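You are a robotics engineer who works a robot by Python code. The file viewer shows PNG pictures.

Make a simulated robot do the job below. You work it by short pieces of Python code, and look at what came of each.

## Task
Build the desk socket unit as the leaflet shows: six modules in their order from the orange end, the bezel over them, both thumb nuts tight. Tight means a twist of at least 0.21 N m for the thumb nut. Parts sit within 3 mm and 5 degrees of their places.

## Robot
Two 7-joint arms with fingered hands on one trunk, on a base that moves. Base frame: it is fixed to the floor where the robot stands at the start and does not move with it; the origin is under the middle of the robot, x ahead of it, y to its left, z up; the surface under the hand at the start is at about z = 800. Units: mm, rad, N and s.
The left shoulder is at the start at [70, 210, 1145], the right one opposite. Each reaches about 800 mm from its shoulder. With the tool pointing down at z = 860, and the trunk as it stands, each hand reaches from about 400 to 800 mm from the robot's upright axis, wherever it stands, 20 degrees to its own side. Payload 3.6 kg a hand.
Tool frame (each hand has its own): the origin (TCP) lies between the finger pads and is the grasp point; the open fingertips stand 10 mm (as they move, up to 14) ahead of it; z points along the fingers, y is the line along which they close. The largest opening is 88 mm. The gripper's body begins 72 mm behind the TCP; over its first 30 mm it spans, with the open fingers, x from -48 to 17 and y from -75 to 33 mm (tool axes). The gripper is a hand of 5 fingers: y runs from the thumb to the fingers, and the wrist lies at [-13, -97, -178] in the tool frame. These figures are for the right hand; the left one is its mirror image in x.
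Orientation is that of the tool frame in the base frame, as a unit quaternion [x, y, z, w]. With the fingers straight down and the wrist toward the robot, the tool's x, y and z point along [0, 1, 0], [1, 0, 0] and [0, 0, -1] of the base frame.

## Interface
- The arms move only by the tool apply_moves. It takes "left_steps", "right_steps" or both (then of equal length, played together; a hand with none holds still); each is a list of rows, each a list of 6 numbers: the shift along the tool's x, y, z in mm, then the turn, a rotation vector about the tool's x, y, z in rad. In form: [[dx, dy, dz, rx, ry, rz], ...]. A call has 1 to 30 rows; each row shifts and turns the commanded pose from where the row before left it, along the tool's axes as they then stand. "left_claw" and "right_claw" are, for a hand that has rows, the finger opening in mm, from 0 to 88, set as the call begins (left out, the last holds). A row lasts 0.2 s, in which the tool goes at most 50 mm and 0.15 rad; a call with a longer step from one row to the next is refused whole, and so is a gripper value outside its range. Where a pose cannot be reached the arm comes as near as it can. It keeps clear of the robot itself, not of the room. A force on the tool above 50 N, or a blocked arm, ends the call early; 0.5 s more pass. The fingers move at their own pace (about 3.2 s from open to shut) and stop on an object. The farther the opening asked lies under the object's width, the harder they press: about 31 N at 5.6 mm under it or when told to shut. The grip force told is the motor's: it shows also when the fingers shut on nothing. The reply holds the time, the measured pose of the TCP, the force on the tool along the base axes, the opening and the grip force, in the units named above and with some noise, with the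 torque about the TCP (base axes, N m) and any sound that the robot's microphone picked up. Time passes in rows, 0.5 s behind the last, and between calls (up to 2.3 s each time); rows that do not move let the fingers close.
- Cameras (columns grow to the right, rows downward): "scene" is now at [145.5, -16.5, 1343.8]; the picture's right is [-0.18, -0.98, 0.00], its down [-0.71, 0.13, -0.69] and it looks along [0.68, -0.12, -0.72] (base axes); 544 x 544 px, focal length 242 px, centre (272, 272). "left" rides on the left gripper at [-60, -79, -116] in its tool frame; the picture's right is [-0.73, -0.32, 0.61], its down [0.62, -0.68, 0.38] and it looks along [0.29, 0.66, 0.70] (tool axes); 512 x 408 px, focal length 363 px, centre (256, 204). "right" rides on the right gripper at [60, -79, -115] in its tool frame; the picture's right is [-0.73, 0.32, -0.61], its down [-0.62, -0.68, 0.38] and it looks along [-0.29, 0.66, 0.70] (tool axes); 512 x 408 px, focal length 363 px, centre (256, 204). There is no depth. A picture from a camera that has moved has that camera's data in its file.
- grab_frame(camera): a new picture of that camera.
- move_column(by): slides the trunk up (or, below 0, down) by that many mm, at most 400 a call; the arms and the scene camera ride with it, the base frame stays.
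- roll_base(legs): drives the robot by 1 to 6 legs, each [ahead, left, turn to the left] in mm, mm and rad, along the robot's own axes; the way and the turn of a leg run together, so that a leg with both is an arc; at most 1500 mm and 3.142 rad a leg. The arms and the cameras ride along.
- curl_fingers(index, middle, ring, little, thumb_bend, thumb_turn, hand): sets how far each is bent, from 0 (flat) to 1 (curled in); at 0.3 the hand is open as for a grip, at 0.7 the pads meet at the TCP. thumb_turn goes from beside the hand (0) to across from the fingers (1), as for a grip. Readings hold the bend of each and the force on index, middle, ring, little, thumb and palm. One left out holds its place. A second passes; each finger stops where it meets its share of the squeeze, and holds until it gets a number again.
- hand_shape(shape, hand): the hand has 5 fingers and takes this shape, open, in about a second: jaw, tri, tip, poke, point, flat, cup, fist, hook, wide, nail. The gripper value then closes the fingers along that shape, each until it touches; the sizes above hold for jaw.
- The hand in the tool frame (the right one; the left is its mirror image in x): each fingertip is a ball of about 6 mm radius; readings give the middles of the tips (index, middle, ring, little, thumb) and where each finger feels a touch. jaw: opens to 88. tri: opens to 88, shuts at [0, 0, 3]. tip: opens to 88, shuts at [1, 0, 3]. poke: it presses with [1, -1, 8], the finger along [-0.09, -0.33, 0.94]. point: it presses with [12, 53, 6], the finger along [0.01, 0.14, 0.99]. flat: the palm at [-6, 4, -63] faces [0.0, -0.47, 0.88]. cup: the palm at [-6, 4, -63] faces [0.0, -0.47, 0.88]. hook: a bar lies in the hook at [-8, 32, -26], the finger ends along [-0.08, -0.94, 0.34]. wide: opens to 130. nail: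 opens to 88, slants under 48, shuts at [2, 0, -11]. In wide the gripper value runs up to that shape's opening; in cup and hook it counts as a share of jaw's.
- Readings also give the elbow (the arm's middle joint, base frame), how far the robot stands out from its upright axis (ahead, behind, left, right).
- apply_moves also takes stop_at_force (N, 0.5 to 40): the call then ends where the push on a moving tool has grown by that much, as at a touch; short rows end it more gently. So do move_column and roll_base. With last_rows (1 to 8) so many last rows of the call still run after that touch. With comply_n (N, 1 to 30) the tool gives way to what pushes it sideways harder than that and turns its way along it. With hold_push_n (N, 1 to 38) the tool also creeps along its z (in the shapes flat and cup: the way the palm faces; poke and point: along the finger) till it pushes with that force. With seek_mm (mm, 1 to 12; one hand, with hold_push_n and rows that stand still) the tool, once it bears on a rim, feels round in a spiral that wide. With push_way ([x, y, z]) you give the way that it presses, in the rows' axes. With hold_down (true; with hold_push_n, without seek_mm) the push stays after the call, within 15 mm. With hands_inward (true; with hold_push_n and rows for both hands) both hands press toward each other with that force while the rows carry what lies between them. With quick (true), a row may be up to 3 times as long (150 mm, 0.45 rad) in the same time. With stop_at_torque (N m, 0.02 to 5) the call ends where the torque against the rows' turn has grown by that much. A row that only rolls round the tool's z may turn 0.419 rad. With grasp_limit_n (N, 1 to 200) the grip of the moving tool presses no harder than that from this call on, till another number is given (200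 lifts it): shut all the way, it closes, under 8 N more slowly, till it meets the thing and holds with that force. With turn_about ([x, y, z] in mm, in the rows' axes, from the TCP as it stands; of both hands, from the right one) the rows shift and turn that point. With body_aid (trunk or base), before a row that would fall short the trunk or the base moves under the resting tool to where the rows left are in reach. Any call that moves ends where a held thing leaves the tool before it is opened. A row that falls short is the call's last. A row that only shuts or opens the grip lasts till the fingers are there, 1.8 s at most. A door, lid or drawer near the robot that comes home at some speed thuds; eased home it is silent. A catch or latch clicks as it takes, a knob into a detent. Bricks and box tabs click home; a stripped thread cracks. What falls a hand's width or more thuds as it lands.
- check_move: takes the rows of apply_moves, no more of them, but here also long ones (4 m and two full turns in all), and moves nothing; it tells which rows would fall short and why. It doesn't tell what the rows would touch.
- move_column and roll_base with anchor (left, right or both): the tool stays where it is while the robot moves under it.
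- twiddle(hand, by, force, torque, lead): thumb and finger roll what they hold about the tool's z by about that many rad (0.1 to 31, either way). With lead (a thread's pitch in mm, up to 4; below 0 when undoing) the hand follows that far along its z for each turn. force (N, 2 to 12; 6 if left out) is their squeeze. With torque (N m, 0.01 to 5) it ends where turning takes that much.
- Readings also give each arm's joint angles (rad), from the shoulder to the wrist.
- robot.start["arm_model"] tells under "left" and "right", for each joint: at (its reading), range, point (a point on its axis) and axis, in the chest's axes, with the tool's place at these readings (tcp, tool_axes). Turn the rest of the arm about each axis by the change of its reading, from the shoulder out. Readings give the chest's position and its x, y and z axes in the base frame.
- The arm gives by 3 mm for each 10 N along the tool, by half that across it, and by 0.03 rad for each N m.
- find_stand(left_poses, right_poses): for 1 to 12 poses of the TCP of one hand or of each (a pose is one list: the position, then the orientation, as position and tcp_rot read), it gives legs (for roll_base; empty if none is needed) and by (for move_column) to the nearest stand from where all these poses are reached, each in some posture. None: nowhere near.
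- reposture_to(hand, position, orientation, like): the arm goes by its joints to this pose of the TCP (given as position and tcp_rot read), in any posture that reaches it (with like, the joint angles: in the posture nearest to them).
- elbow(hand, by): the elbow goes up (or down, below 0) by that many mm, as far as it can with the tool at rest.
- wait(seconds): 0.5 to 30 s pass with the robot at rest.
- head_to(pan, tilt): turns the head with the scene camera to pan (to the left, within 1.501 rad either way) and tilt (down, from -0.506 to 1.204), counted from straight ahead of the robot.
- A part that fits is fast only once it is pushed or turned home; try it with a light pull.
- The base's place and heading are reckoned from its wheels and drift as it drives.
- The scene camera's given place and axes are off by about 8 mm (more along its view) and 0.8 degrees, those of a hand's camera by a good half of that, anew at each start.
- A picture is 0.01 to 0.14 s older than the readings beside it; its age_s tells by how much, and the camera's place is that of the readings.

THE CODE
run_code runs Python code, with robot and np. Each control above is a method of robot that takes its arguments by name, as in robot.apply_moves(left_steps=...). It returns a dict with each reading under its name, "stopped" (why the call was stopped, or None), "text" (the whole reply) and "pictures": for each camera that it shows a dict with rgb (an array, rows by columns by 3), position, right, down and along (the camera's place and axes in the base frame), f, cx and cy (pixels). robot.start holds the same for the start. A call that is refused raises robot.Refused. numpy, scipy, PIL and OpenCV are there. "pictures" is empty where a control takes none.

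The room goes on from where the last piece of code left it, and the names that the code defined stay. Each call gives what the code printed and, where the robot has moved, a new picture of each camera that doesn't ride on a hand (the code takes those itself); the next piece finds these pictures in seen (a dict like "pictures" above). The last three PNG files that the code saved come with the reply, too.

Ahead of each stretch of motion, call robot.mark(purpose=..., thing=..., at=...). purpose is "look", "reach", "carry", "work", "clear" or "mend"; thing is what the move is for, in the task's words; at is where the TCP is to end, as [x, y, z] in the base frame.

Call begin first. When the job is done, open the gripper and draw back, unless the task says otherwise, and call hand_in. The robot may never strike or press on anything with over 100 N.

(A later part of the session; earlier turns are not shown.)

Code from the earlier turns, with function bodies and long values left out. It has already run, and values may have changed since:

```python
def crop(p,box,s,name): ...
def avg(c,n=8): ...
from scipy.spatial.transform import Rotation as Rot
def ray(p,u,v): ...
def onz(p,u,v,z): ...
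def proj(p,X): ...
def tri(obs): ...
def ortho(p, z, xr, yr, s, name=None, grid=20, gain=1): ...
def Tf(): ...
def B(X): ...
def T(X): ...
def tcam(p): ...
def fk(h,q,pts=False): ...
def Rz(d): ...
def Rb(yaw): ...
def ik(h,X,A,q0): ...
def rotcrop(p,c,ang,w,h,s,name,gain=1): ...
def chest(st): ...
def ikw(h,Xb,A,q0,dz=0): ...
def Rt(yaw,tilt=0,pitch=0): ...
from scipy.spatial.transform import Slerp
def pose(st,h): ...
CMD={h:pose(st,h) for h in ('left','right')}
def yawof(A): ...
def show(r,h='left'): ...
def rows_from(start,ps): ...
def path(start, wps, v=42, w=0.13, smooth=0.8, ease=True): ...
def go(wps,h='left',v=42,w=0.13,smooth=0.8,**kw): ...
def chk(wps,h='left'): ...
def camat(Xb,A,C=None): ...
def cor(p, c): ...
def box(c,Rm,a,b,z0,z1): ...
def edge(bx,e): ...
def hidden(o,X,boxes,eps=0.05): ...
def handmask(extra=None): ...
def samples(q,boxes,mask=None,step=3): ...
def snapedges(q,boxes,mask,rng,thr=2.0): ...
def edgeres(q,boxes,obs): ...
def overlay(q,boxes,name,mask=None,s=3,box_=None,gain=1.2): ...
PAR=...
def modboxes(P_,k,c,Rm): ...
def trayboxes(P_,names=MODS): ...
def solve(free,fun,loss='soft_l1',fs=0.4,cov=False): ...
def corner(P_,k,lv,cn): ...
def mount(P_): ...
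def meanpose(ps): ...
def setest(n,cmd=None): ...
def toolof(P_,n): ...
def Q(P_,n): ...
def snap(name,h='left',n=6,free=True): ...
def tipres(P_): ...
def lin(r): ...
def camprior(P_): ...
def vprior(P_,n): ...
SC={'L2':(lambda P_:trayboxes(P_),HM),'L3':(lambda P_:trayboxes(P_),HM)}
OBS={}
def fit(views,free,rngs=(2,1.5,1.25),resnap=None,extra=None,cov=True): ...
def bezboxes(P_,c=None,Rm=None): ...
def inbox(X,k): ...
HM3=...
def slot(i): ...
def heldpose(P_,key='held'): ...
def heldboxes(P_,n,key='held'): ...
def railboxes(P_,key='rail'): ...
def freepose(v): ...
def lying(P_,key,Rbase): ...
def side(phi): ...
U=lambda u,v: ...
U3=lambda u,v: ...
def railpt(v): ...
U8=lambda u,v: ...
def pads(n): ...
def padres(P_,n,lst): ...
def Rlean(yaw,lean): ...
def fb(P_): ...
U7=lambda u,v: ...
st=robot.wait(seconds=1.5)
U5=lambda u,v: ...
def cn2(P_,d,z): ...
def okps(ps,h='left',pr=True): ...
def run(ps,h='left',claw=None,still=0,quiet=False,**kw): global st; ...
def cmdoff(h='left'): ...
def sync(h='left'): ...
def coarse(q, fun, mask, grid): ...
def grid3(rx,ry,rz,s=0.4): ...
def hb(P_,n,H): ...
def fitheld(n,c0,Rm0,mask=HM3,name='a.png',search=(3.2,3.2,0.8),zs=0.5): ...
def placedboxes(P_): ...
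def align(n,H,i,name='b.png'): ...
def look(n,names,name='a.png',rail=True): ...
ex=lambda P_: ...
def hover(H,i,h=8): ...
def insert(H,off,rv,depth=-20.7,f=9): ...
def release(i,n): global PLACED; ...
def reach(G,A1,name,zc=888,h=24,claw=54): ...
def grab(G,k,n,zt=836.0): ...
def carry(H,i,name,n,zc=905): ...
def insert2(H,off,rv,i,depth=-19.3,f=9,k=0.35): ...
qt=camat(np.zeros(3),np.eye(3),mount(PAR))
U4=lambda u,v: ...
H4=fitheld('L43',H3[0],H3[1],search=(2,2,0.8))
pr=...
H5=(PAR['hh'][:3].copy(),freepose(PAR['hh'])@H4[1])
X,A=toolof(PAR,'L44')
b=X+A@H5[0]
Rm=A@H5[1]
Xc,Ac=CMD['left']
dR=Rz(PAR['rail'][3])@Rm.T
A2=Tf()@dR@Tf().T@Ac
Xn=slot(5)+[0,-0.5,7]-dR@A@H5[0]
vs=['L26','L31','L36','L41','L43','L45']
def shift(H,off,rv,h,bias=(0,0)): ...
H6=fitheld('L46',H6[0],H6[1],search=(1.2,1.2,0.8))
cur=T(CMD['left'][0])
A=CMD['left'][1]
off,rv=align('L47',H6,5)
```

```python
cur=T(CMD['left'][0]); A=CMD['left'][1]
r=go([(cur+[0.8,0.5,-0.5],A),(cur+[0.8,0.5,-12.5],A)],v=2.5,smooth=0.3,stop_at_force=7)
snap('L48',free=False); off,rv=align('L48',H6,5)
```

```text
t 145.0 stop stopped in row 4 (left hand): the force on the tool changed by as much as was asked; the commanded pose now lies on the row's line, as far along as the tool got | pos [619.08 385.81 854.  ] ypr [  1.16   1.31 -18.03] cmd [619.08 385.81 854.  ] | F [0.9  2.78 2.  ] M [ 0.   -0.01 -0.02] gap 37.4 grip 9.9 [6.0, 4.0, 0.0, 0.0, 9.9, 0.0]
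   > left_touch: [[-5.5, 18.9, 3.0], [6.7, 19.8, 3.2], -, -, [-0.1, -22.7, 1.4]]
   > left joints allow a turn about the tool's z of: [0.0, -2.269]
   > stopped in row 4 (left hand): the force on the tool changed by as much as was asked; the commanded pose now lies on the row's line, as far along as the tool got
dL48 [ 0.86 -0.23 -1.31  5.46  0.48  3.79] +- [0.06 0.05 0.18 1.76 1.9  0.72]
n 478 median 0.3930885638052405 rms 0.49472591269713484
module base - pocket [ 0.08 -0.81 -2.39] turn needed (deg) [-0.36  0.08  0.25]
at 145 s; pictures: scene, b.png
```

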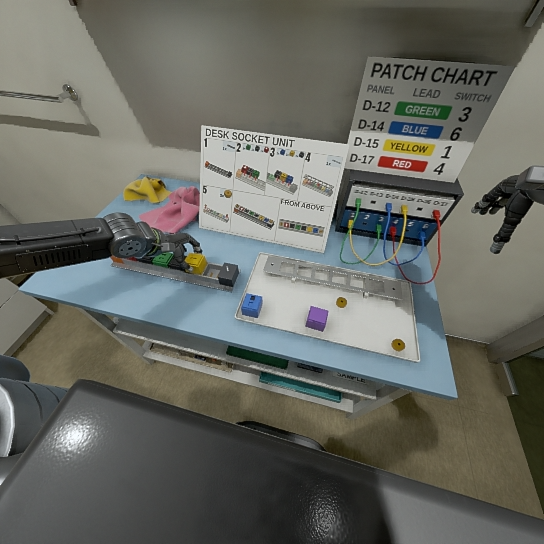

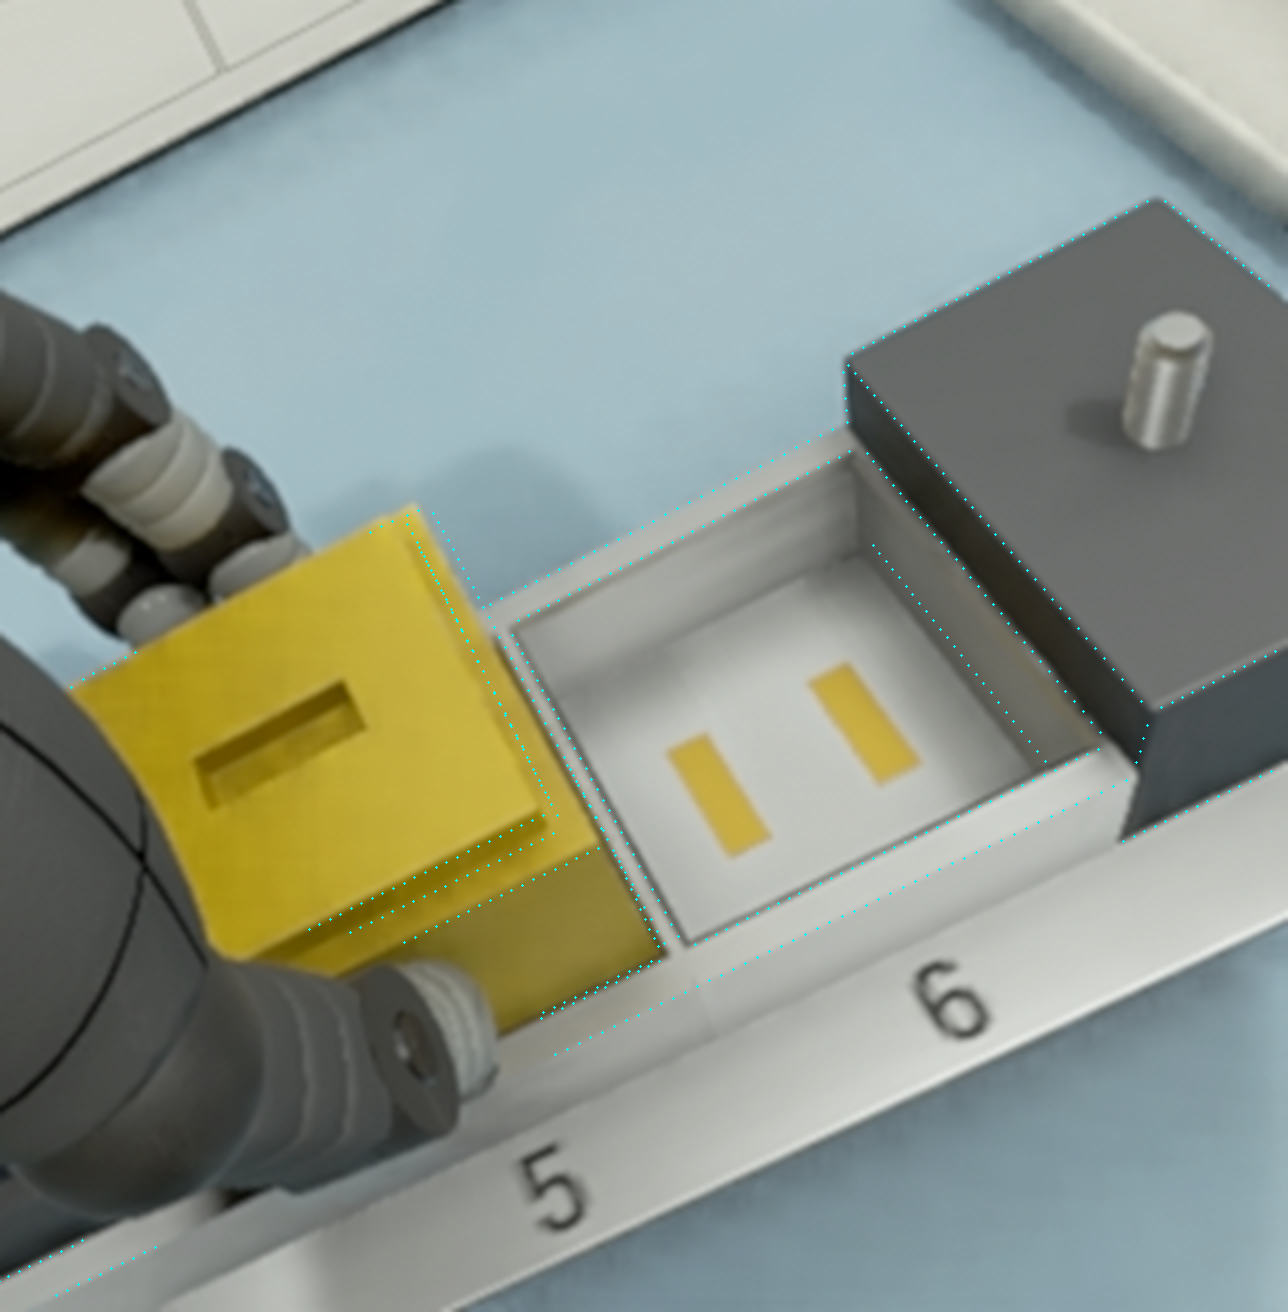

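```python
robot.mark(purpose="mend",thing="yellow module, off the rim",at=list(B(cur+[1,1,1])))
print(sync()); cur=T(CMD['left'][0]); A=CMD['left'][1]; print(cur)
r=go([(cur+[0.2,1.1,2.6],A)],v=4)
snap('L49',free=False); H7=fitheld('L49',H6[0],H6[1],search=(1.2,1.2,0.8)); off,rv=align('L49',H7,5)
```

```text
[ 0.15  0.99 -0.72]
[619.24 386.79 853.28]
t 145.9 stop None | pos [619.57 385.34 856.  ] ypr [  1.16   1.31 -18.03] cmd [619.44 387.89 855.88] | F [-0.31 -0.32 -0.9 ] M [-0.02 -0.02 -0.03] gap 37.5 grip 10.2 [5.4, 3.8, 0.0, 0.0, 9.2, 0.0]
   > left_touch: [[-5.9, 18.1, 2.9], [7.0, 19.3, 3.2], -, -, [-0.8, -22.9, 2.3]]
   > left joints allow a turn about the tool's z of: [0.0, -2.269]
held (np.int64(132), array([ 5.46, -2.37, 23.83,  0.1 ,  0.13, -3.03]), 146)
dL49 [-0.05 -0.18  0.11  8.66  5.1   4.1 ] +- [0.07 0.07 0.21 1.98 1.79 0.76]
n 454 median 0.474702649815915 rms 0.5450039617114326
module base - pocket [-1.12 -0.53  1.25] turn needed (deg) [-0.76 -1.26 -2.63]
at 146 s; pictures: scene, a.png, b.png
```

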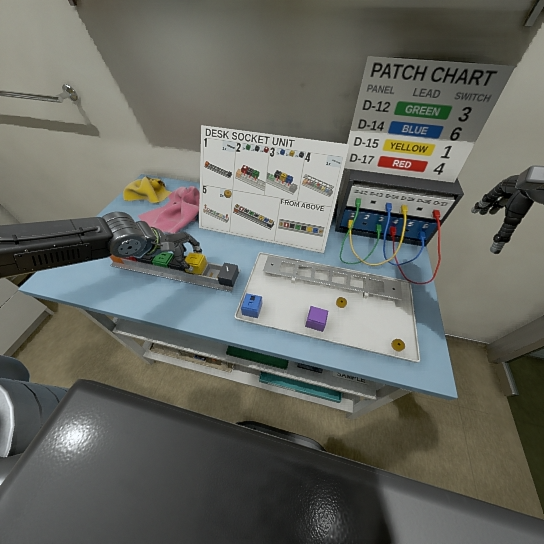

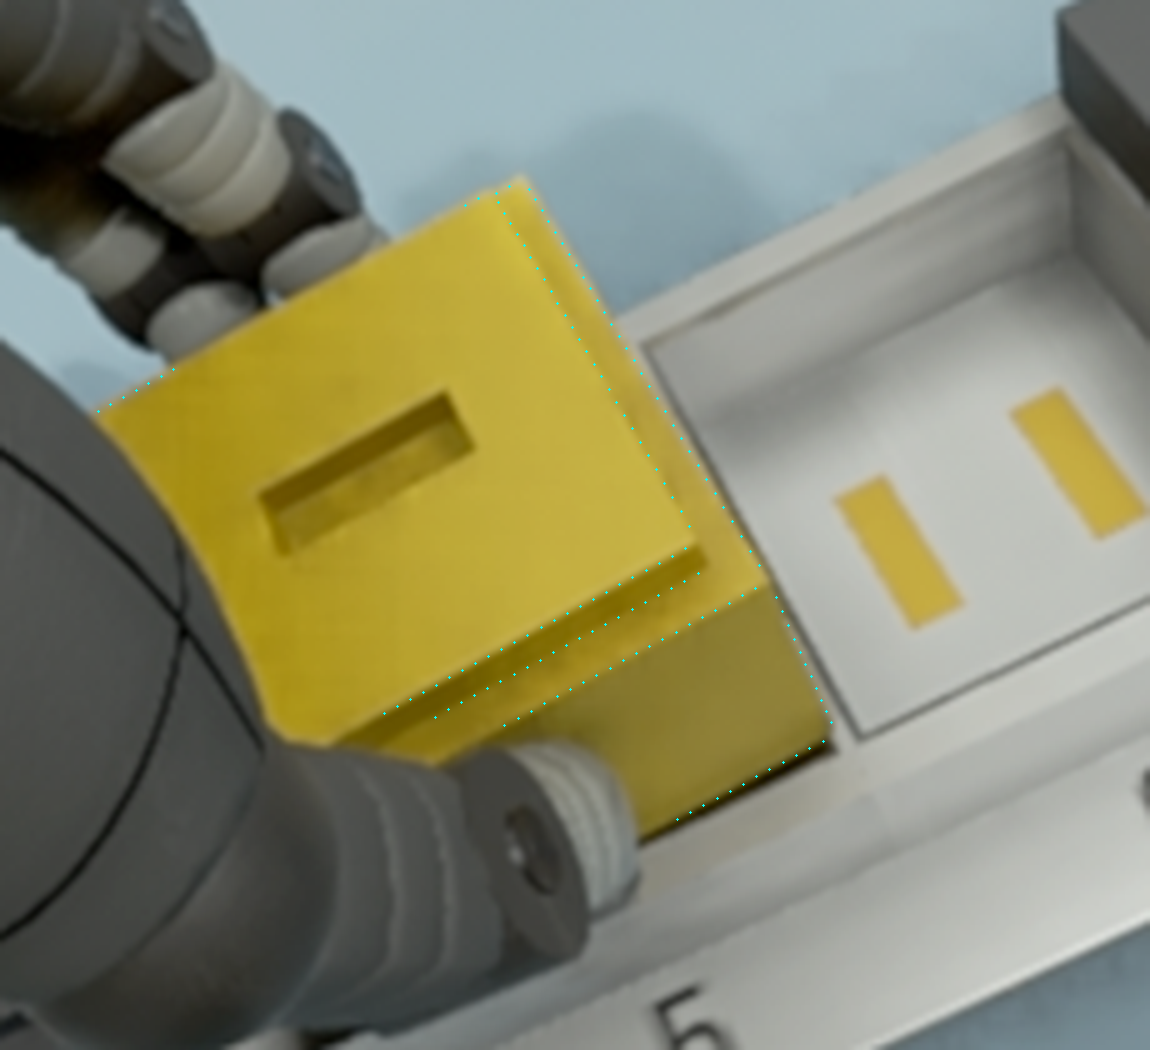

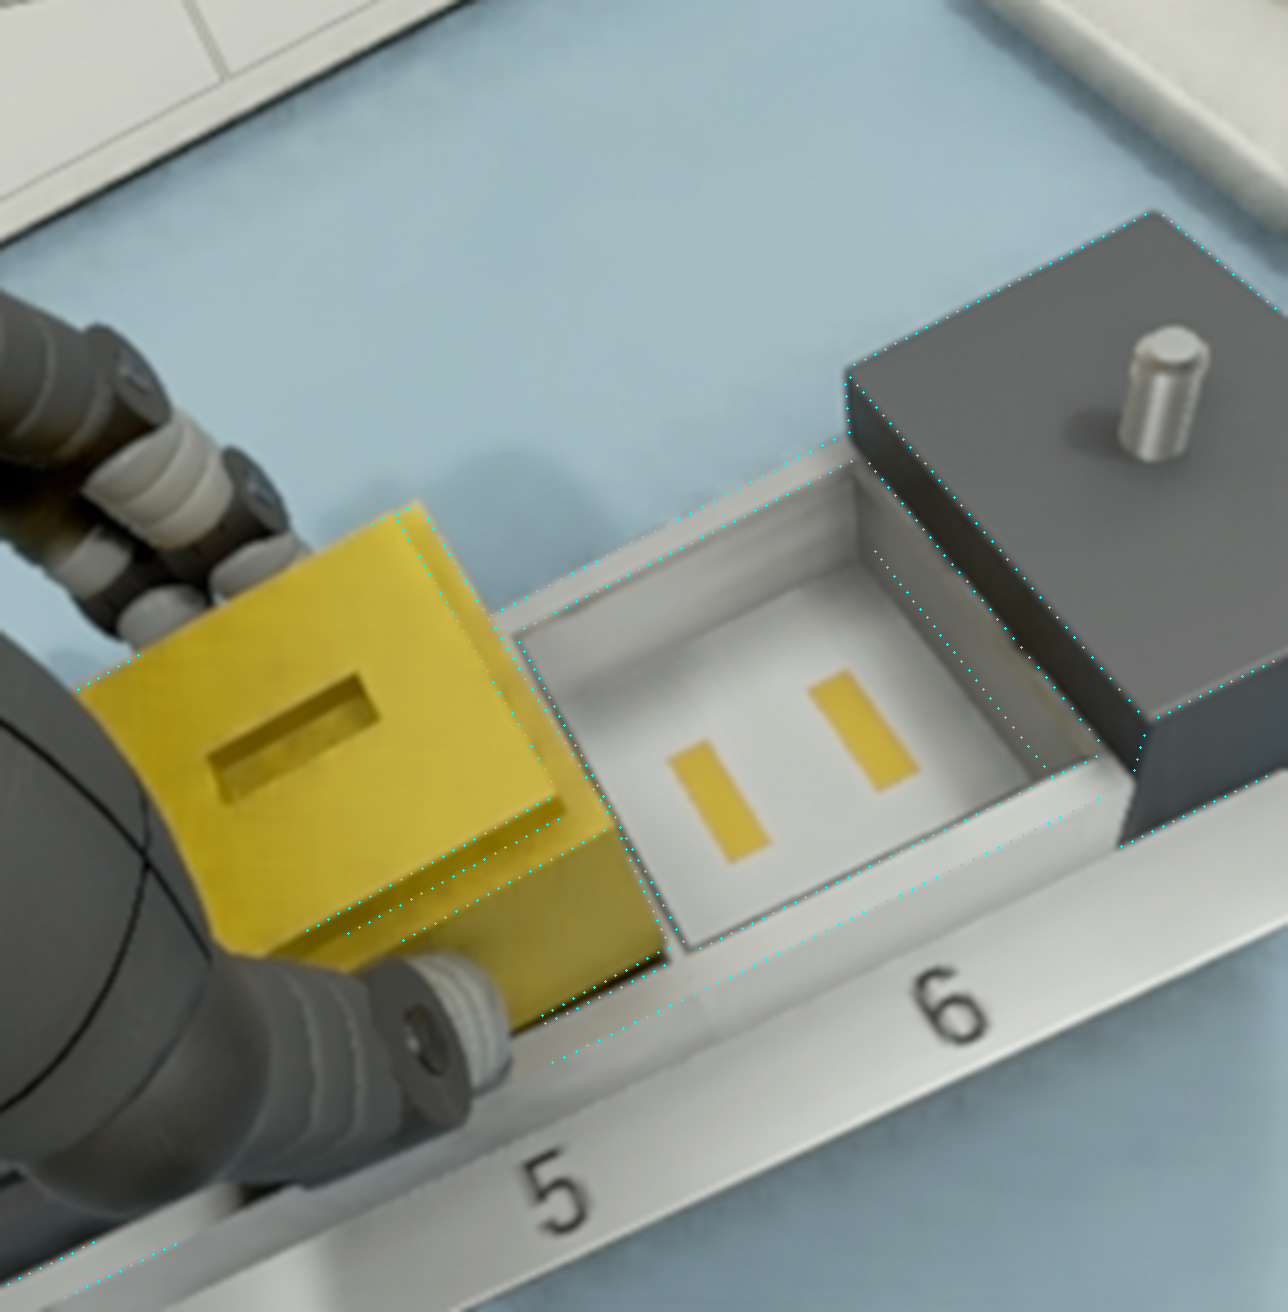

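```python
cur=T(CMD['left'][0]); A=Rz(-1.8)@CMD['left'][1]
robot.mark(purpose="carry",thing="yellow module into pocket 5",at=list(B(cur-[0,0,14])))
ps=[(B(cur+[0.6,-0.3,-1.0*(k+1)]),A) for k in range(8)]
r=run(ps,comply_n=1.2)
snap('L50',free=False); off,rv=align('L50',H6,5)
```

```text
t 147.8 stop None | pos [618.47 386.33 847.2 ] ypr [ -0.26   1.34 -18.01] cmd [618.47 386.33 847.2 ] | F [-0.6  -0.11 -0.1 ] M [-0.01  0.03  0.05] gap 35.6 grip 10.2 [4.9, 3.9, 0.1, 0.0, 9.4, 0.0]
   > left_touch: [[-6.1, 19.2, 2.7], [6.3, 19.7, 3.3], -, -, [-0.5, -23.2, 3.3]]
   > left joints allow a turn about the tool's z of: [0.0, -2.269]
dL50 [ 1.06 -0.72 -0.04  6.86  3.93  2.4 ] +- [0.06 0.05 0.18 1.73 1.69 0.7 ]
n 481 median 0.35322536088963075 rms 0.5433892698113245
module base - pocket [ 0.23 -0.41 -7.51] turn needed (deg) [-0.48 -0.2   1.74]
at 148 s; pictures: scene, b.png
```

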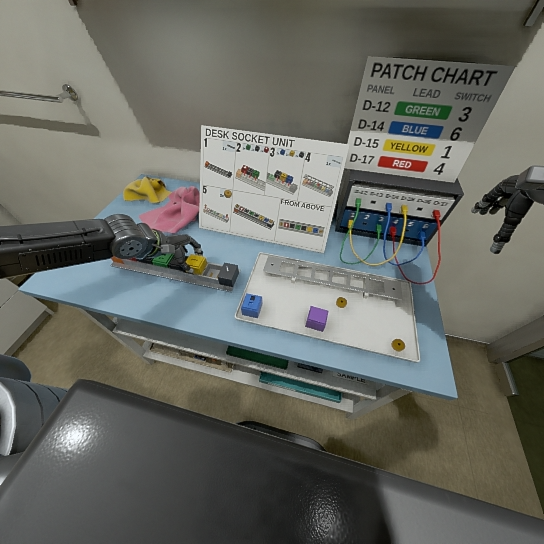

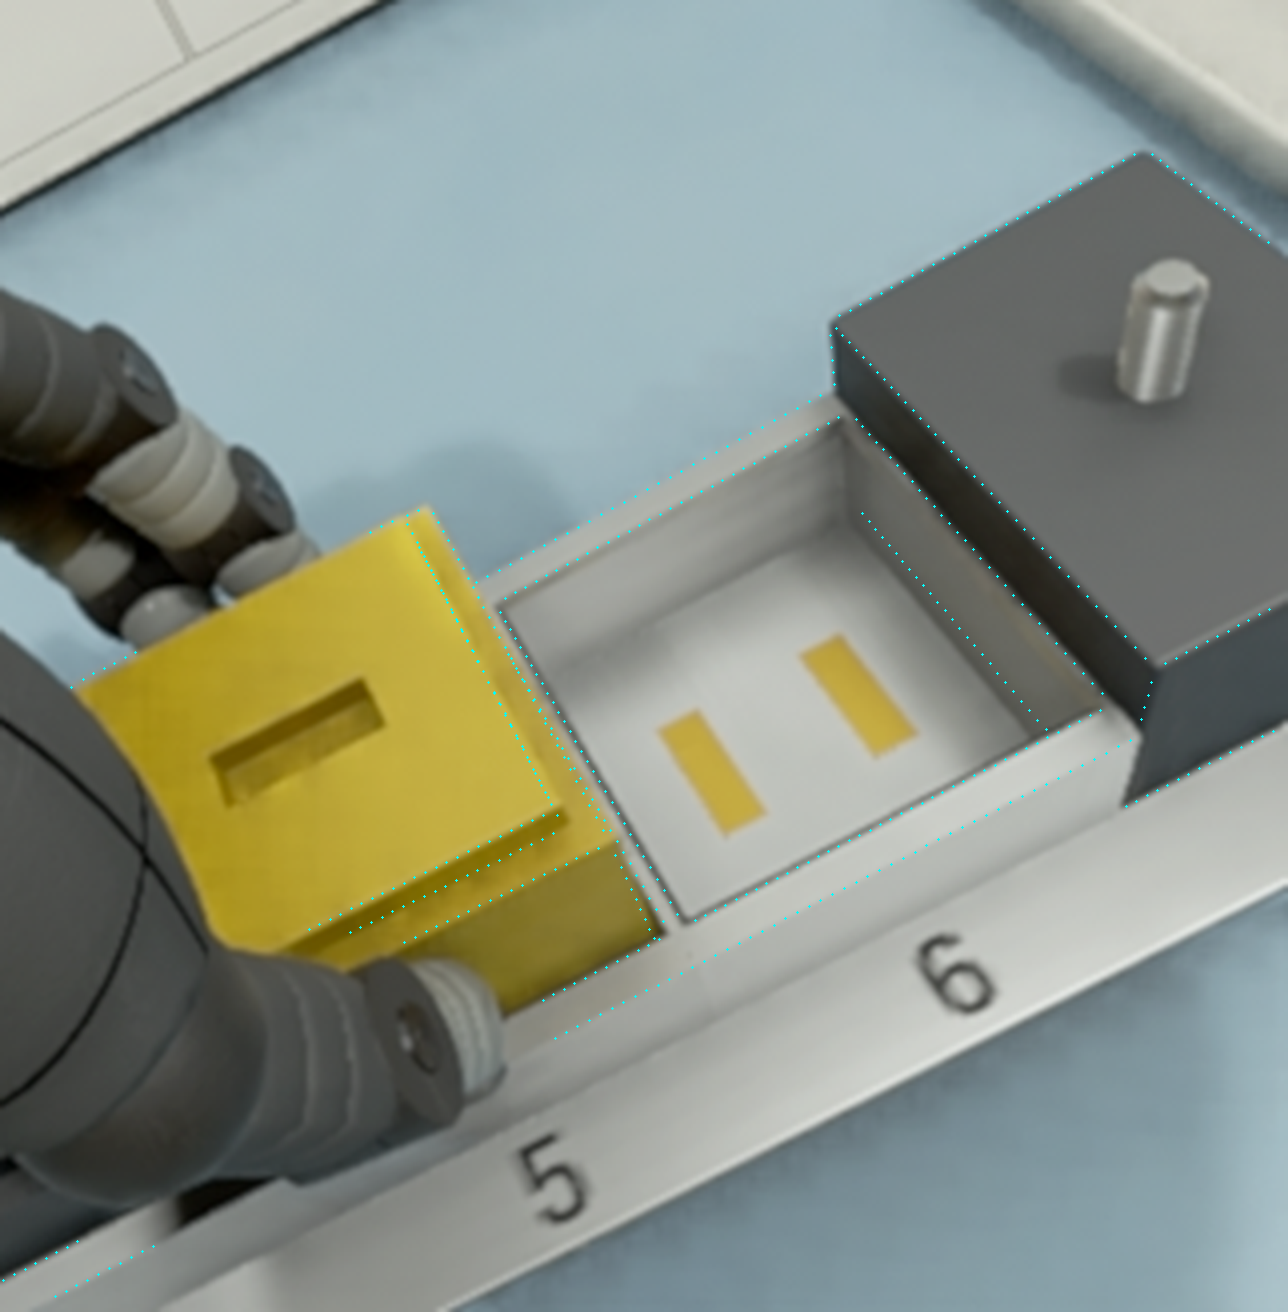

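```python
print(sync()); cur=T(CMD['left'][0]); A=CMD['left'][1]
r=go([((cur[0],cur[1],841.0),A)],v=3)
release(5,'L51')
G=np.array([PAR['blue'][0],PAR['blue'][1]+1.5,836.8]); cur=T(CMD['left'][0])
for yaw,lean in [(90,0),(85,0),(82,0),(88,-8),(85,-8),(88,-12)]:
    print(yaw,lean,ikw('left',B(G),Rlean(yaw,lean),np.array([2,0,-2.45,1.8,1.9,-1.3,2.9])))
    A1=Rlean(yaw,lean); okps(path(CMD['left'],[(cur+[0,0,45],CMD['left'][1]),(G+[0,0,50],A1),(G+[0,0,24],A1),(G,A1)]))
```

```text
[1.12 0.23 0.46]
t 148.9 stop None | pos [620.   385.61 842.4 ] ypr [ -0.29   1.11 -17.88] cmd [619.58 386.56 841.  ] | F [-0.46  1.85  5.1 ] M [ 0.06 -0.11  0.04] gap 35.7 grip 9.9 [4.7, 8.9, 0.0, 0.0, 10.5, 0.0]
   > left_touch: [[-7.3, 18.8, 3.3], [9.4, 21.4, 6.5], -, -, [0.7, -22.9, 2.9]]
   > left joints allow a turn about the tool's z of: [0.0, -2.269]
t 151.4 stop None | pos [620.06 385.74 842.6 ] ypr [ -0.3    1.17 -17.97] cmd [619.58 386.56 841.  ] | F [ 0.11 -0.6  -0.2 ] M [-0.    0.01 -0.01] gap 53.6 grip 0.0 [0.0, 0.1, 0.0, 0.0, 0.0, 0.0]
   > left_mean force: [-0.27, 0.18, 0.3]
   > right_mean force: [-0.1, 0.1, 0.15]
   > left joints allow a turn about the tool's z of: [0.0, -2.443]
dL51 [ 0.22 -0.36 -0.35  6.03  0.59  3.97] +- [0.06 0.03 0.15 1.59 1.73 0.7 ]
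n 497 median 0.31009182743099534 rms 0.45808185513894417
module base - pocket [  0.21  -0.17 -21.06] turn needed (deg) [-0.35 -0.03 -0.23]
90 0 (array([ 2.02,  0.04, -2.57,  1.88,  1.86, -1.21,  3.  ]), np.float64(17.187504699851864))
16 left hand would fall short: row 15, 16 (row 15: joint 3, 7 at its end (1 is at the shoulder); short by 30.0 mm and 0.035 rad; another posture of the arm reaches the last pose; with body_aid the robot looks for a place from which the rows are in reach)
85 0 (array([ 2.03,  0.04, -2.57,  1.93,  1.78, -1.19,  3.  ]), np.float64(13.642683697334949))
16 left hand would fall short: row 15, 16 (row 15: joint 3, 7 at its end (1 is at the shoulder); short by 20.0 mm and 0.017 rad; another posture of the arm reaches the last pose; with body_aid the robot looks for a place from which the rows are in reach)
82 0 (array([ 2.03,  0.04, -2.57,  1.95,  1.74, -1.19,  3.  ]), np.float64(11.668845922657265))
15 left hand would fall short: row 14, 15 (row 14: joint 3, 7 at its end (1 is at the shoulder); short by 10.0 mm and 0.017 rad; another posture of the arm reaches the last pose; with body_aid the robot looks for a place from which the rows are in reach)
88 -8 (array([ 2.  ,  0.04, -2.57,  1.86,  1.91, -1.23,  2.89]), np.float64(0.01049132881478855))
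16 every row is in reach
85 -8 (array([ 2.01,  0.04, -2.57,  1.87,  1.87, -1.23,  2.88]), np.float64(0.009958811232660722))
16 every row is in reach
88 -12 (array([ 1.99,  0.04, -2.57,  1.8 ,  1.97, -1.27,  2.8 ]), np.float64(0.012603304464272805))
16 every row is in reach
at 151 s; pictures: scene, b.png
```

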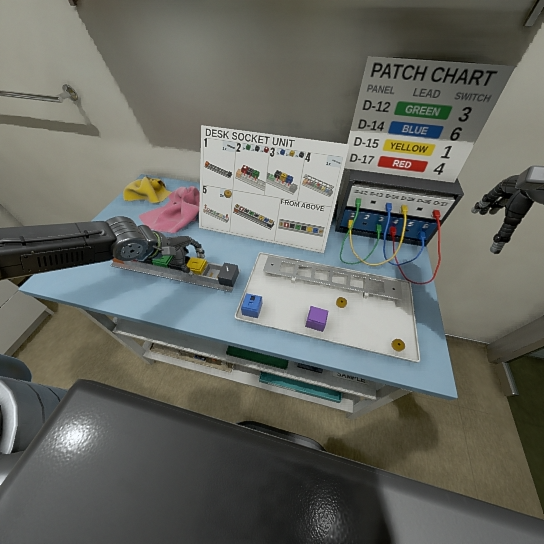

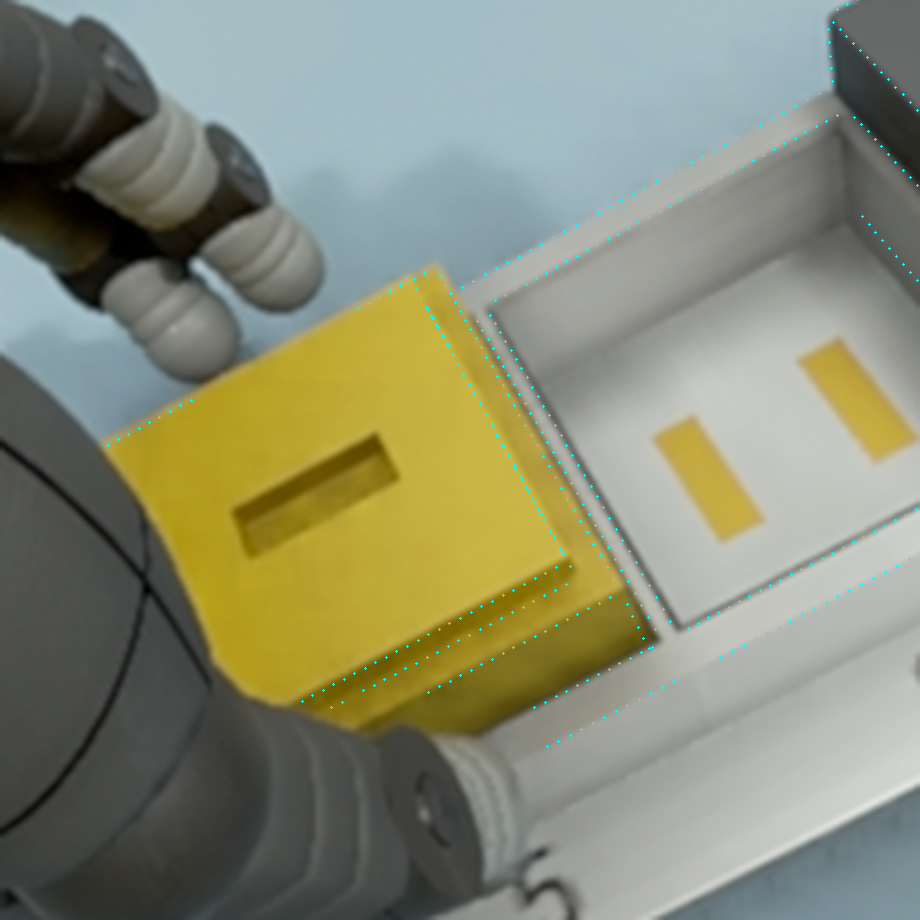

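```python
A1=Rlean(88.5,-9); G=np.array([PAR['blue'][0]+0.5,PAR['blue'][1]+1.5,836.2])
chk([(cur+[0,0,45],CMD['left'][1]),(G+[0,0,50],A1),(G,A1),(G+[0,0,50],A1),((620,335,905),Rlean(0,-9)),((620,335,840),Rlean(-1.5,-9))])
r=reach(G,A1,'blue module'); snap('L52',free=False); e=look('L52',['blue'])
```

```text
every row is in reach
left fingertips at the last pose, as now bent (base frame): [[724.0, 84.0, 836.0], [729.0, 97.0, 838.0], [696.0, 117.0, 891.0], [698.0, 125.0, 897.0], [666.0, 115.0, 837.0]]
18 every row is in reach
t 155.1 stop None | pos [541.92 201.92 859.4 ] ypr [88.38  0.06  8.87] cmd [542.5  202.25 860.2 ] | F [-0.95 -0.03  0.4 ] M [-0.03 -0.01  0.01] gap 55.3 grip 0.0 [0.1, 0.0, 0.0, 0.0, 0.1, 0.0]
   > left joints allow a turn about the tool's z of: [2.269, -0.349]
[2.004, 0.143, -2.463, 1.888, 1.874, -1.36, 2.899]
dL52 [-0.35  0.66 -0.56 -0.37  1.51 -2.19] +- [0.07 0.06 0.1  1.01 1.21 0.5 ]
n 537 median 0.3080870989883711 rms 0.560347544709485
hand - command [-0.71  0.7  -1.32]
at 155 s; pictures: scene, a.png
```

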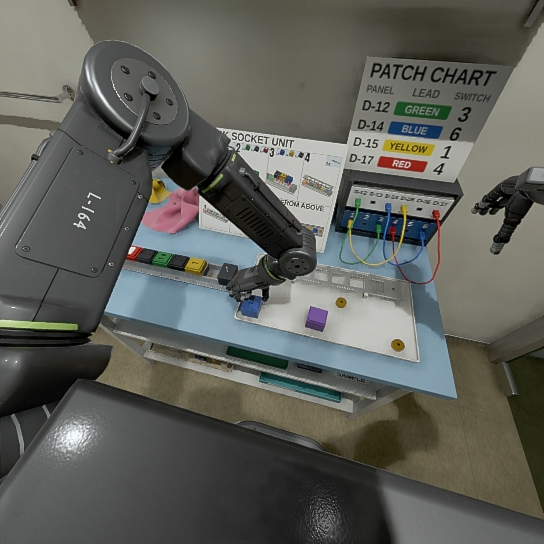

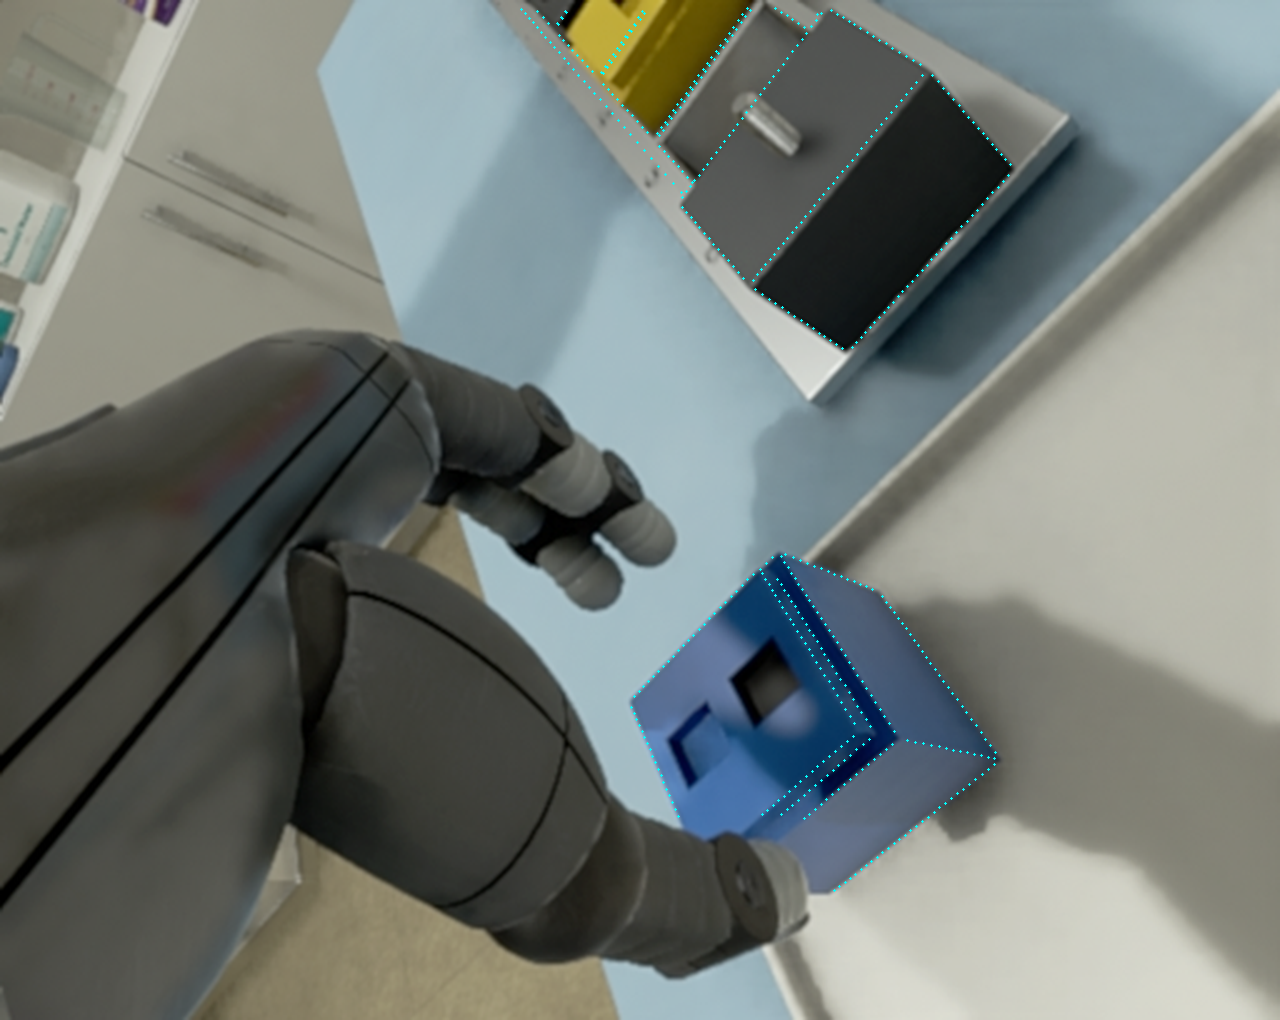

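```python
H=grab(G,'blue','L53')
def hover(H,i,h=22):
    A=Tf()@Rz(PAR['rail'][3])@H[1].T; return slot(i)+[0,0,h]-T(A@H[0]),A
cur=T(CMD['left'][0]); A0=CMD['left'][1]; hv,A=hover(H,6); sl=Slerp([0,1],Rot.from_matrix([A0,A]))
robot.mark(purpose="carry",thing="blue module to pocket 6",at=list(B(hv-[0,0,42])))
r=go([(cur+[0,0,40],sl(0.03).as_matrix()),((555,235,903),sl(0.3).as_matrix()),((612,330,903),sl(0.93).as_matrix()),(hv+[0,0,6],A),(hv,A)],v=30,w=0.12,smooth=0.6)
print(sync(),st['left_joint angles']); snap('L54',free=False)
H=fitheld('L54',H[0],H[1],search=(2,2,0.8)); off,rv=align('L54',H,6)
```

```text
t 157.1 stop None | pos [541.63 202.14 836.5 ] ypr [88.37 -0.03  9.  ] cmd [542.5  202.25 836.2 ] | F [ 0.23 -0.34  0.  ] M [-0.01 -0.03  0.  ] gap 55.3 grip 0.1 [0.1, 0.0, 0.1, 0.1, 0.0, 0.0]
   > left joints allow a turn about the tool's z of: [2.269, -0.349]
t 159.0 stop None | pos [542.24 201.93 836.9 ] ypr [88.37 -0.03  9.  ] cmd [542.5  202.25 836.2 ] | F [-0.22  1.2   0.1 ] M [ 0.02 -0.   -0.01] gap 35.0 grip 10.2 [5.2, 4.9, 0.0, 0.1, 9.9, 0.0]
   > left_mean force: [0.16, -0.08, 0.06]
   > left_touch: [[-6.6, 17.9, 3.7], [7.6, 18.1, 3.5], -, -, [-0.4, -24.0, 2.8]]
   > right_mean force: [0.07, -0.11, 0.0]
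   > left joints allow a turn about the tool's z of: [2.269, -0.349]
held (np.int64(139), array([-3.96, -3.43, 30.27,  0.23, -0.13,  0.18]), 169)
t 162.8 stop None | pos [620.08 335.41 883.1 ] ypr [-1.86 -0.47  9.09] cmd [621.1  334.17 882.92] | F [ 0.03  0.22 -0.5 ] M [ 0.02  0.01 -0.02] gap 35.5 grip 9.7 [4.8, 5.0, 0.0, 0.0, 9.9, 0.1]
   > left_touch: [[-7.0, 19.3, 2.4], [6.7, 17.7, 3.4], -, -, [0.0, -23.3, 3.1]]
   > left joints allow a turn about the tool's z of: [0.524, -1.047]
[-0.08 -0.15  0.01] [2.087, 1.035, -2.505, 2.175, 0.716, -0.942, 1.414]
held (np.int64(149), array([-4.3 , -3.43, 29.73,  0.02, -0.97,  0.2 ]), 179)
dL54 [ 1.92  0.58 -1.14 -3.83  7.4  -0.88] +- [0.09 0.09 0.19 1.45 1.42 0.75]
n 383 median 0.33442145633132025 rms 0.5660907712572484
module base - pocket [ 1.51  1.55 21.48] turn needed (deg) [ 1.27 -0.37  0.45]
at 163 s; pictures: scene, c.png, a.png, b.png
```

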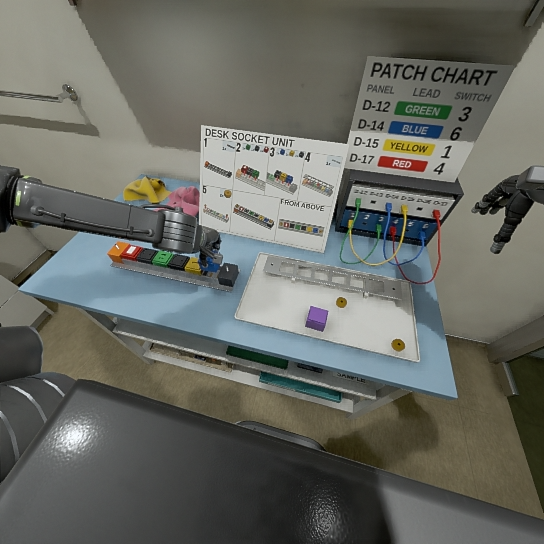

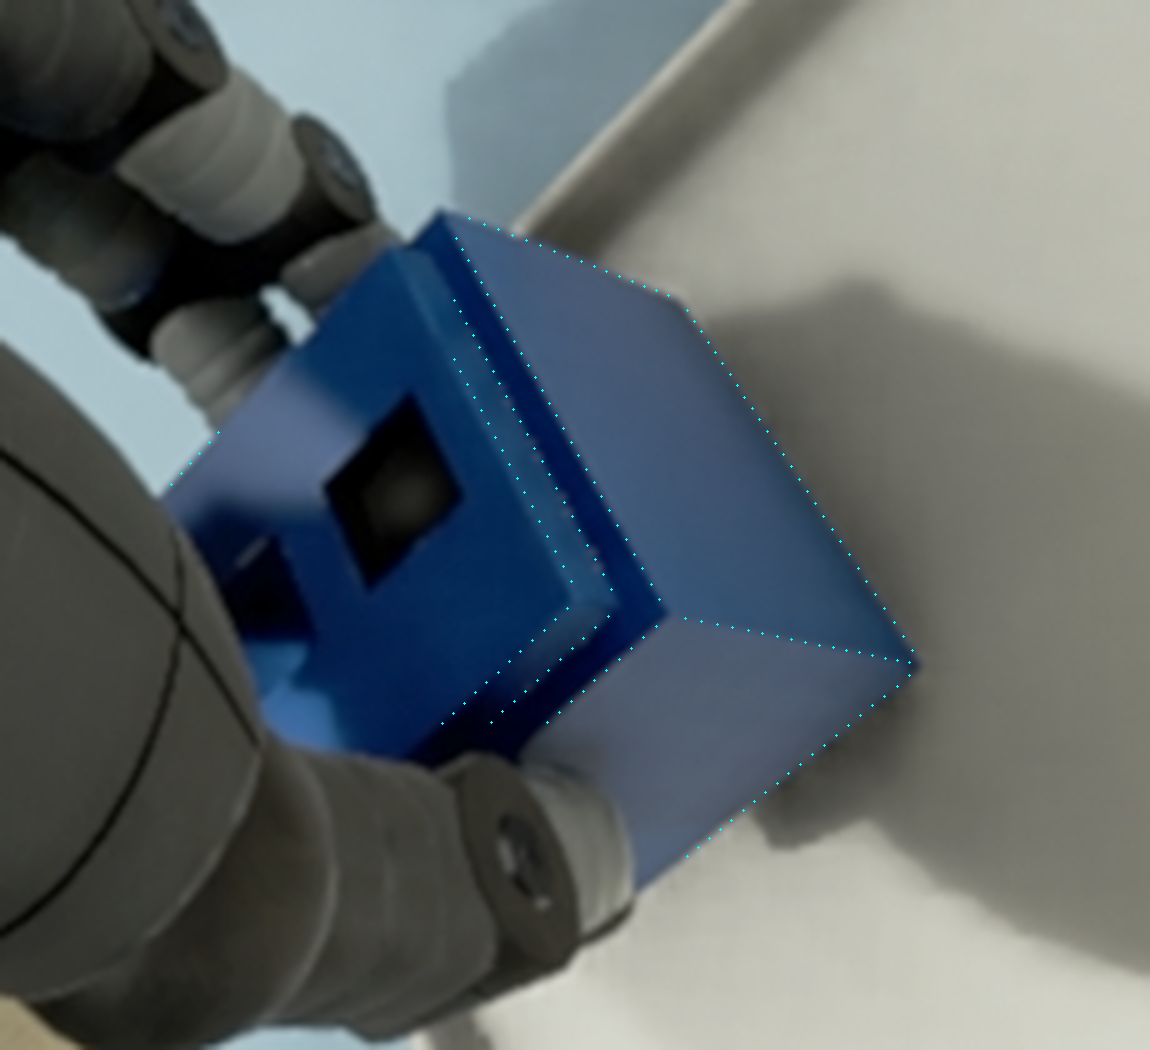

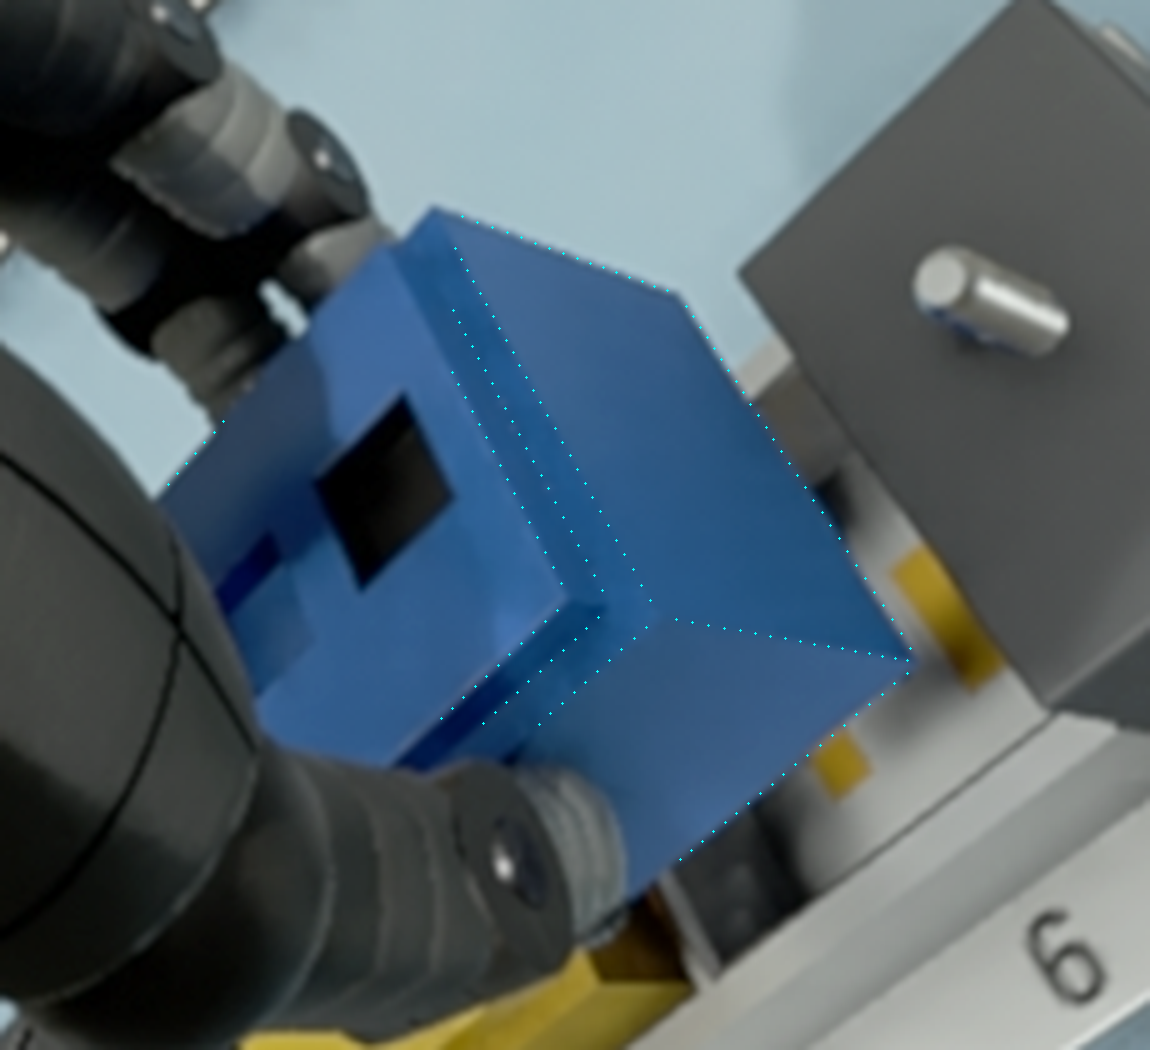

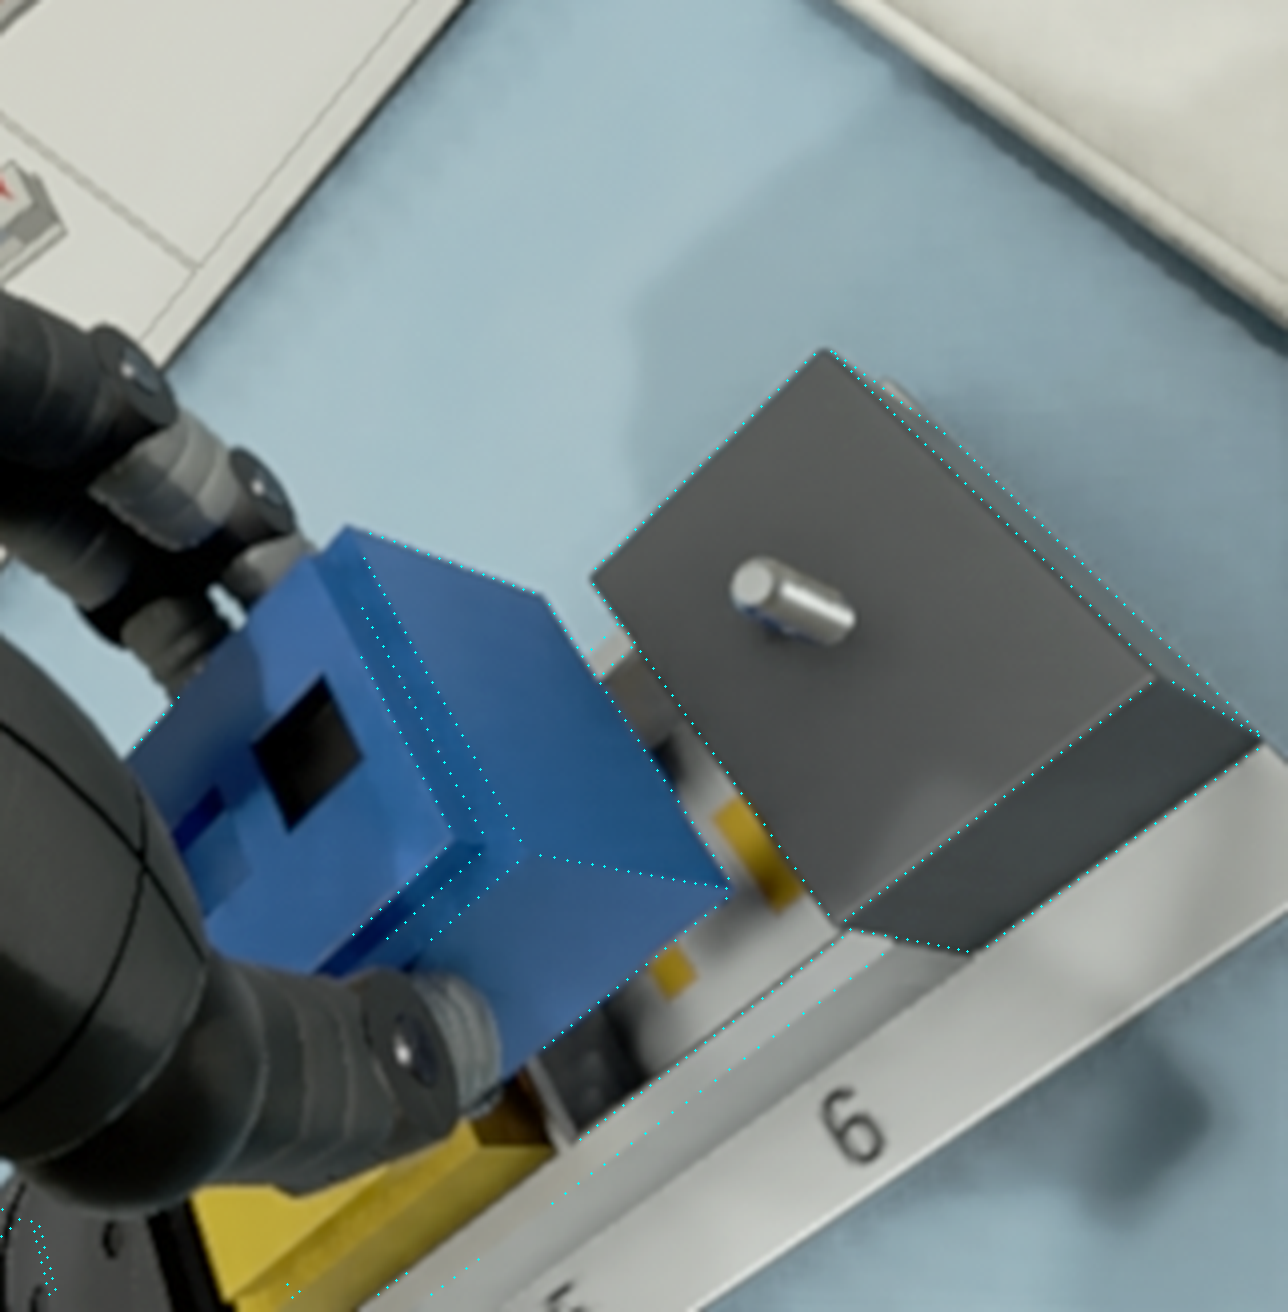

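```python
for n in ('L41','L43','L45','L51'):
    pp=[onz(Q(PAR,n),*u,PAR['rail'][2]-22.4) for u,a in pads(n) if u[0]>350 and 200<u[1]<310 and a<900]; print(n,len(pp),np.mean(pp,0)-slot(6))
X,A=CMD['left']; A2=Rot.from_rotvec(B(rv)).as_matrix()@A
p=0.5*(T(X+A@H[0]-A2@H[0])-off)+0.5*(slot(6)-T(A2@H[0]))+[0,0.3,0]
r=go([(p+[0,0,17],A2),(p+[0,0,3],A2)],v=6,w=0.03,smooth=0.4)
snap('L55',free=False); H=fitheld('L55',H[0],H[1],search=(0.8,0.8,0.8),mask=HM3|handmask([[(975,690),(1000,640),(1180,900),(1110,940)]])); off,rv=align('L55',H,6)
```

```text
L41 2 [  0.16   0.42 -22.4 ]
L43 2 [ -0.05   0.39 -22.4 ]
L45 2 [ -0.18   0.32 -22.4 ]
L51 2 [ -0.09   0.47 -22.4 ]
t 164.9 stop None | pos [621.66 331.94 864.  ] ypr [-1.34 -0.66 10.12] cmd [620.12 333.19 863.95] | F [ 0.12  0.26 -1.2 ] M [ 0.02 -0.05  0.01] gap 35.5 grip 9.7 [5.2, 5.0, 0.1, 0.0, 10.0, 0.0]
   > left_touch: [[-7.3, 19.4, 2.8], [7.2, 18.6, 2.5], -, -, [0.0, -23.1, 2.6]]
   > left joints allow a turn about the tool's z of: [0.698, -1.047]
held (np.int64(114), array([-4.74, -3.61, 29.39,  0.05, -0.05, -0.88]), 138)
dL55 [ 0.96  1.88 -2.05 -5.81  8.24 -0.11] +- [0.07 0.06 0.16 1.37 1.26 0.83]
n 374 median 0.41764090791715686 rms 0.5639211200410327
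module base - pocket [ 0.91 -0.53  1.58] turn needed (deg) [ 0.4  -0.09 -0.99]
at 165 s; pictures: scene, a.png, b.png
```

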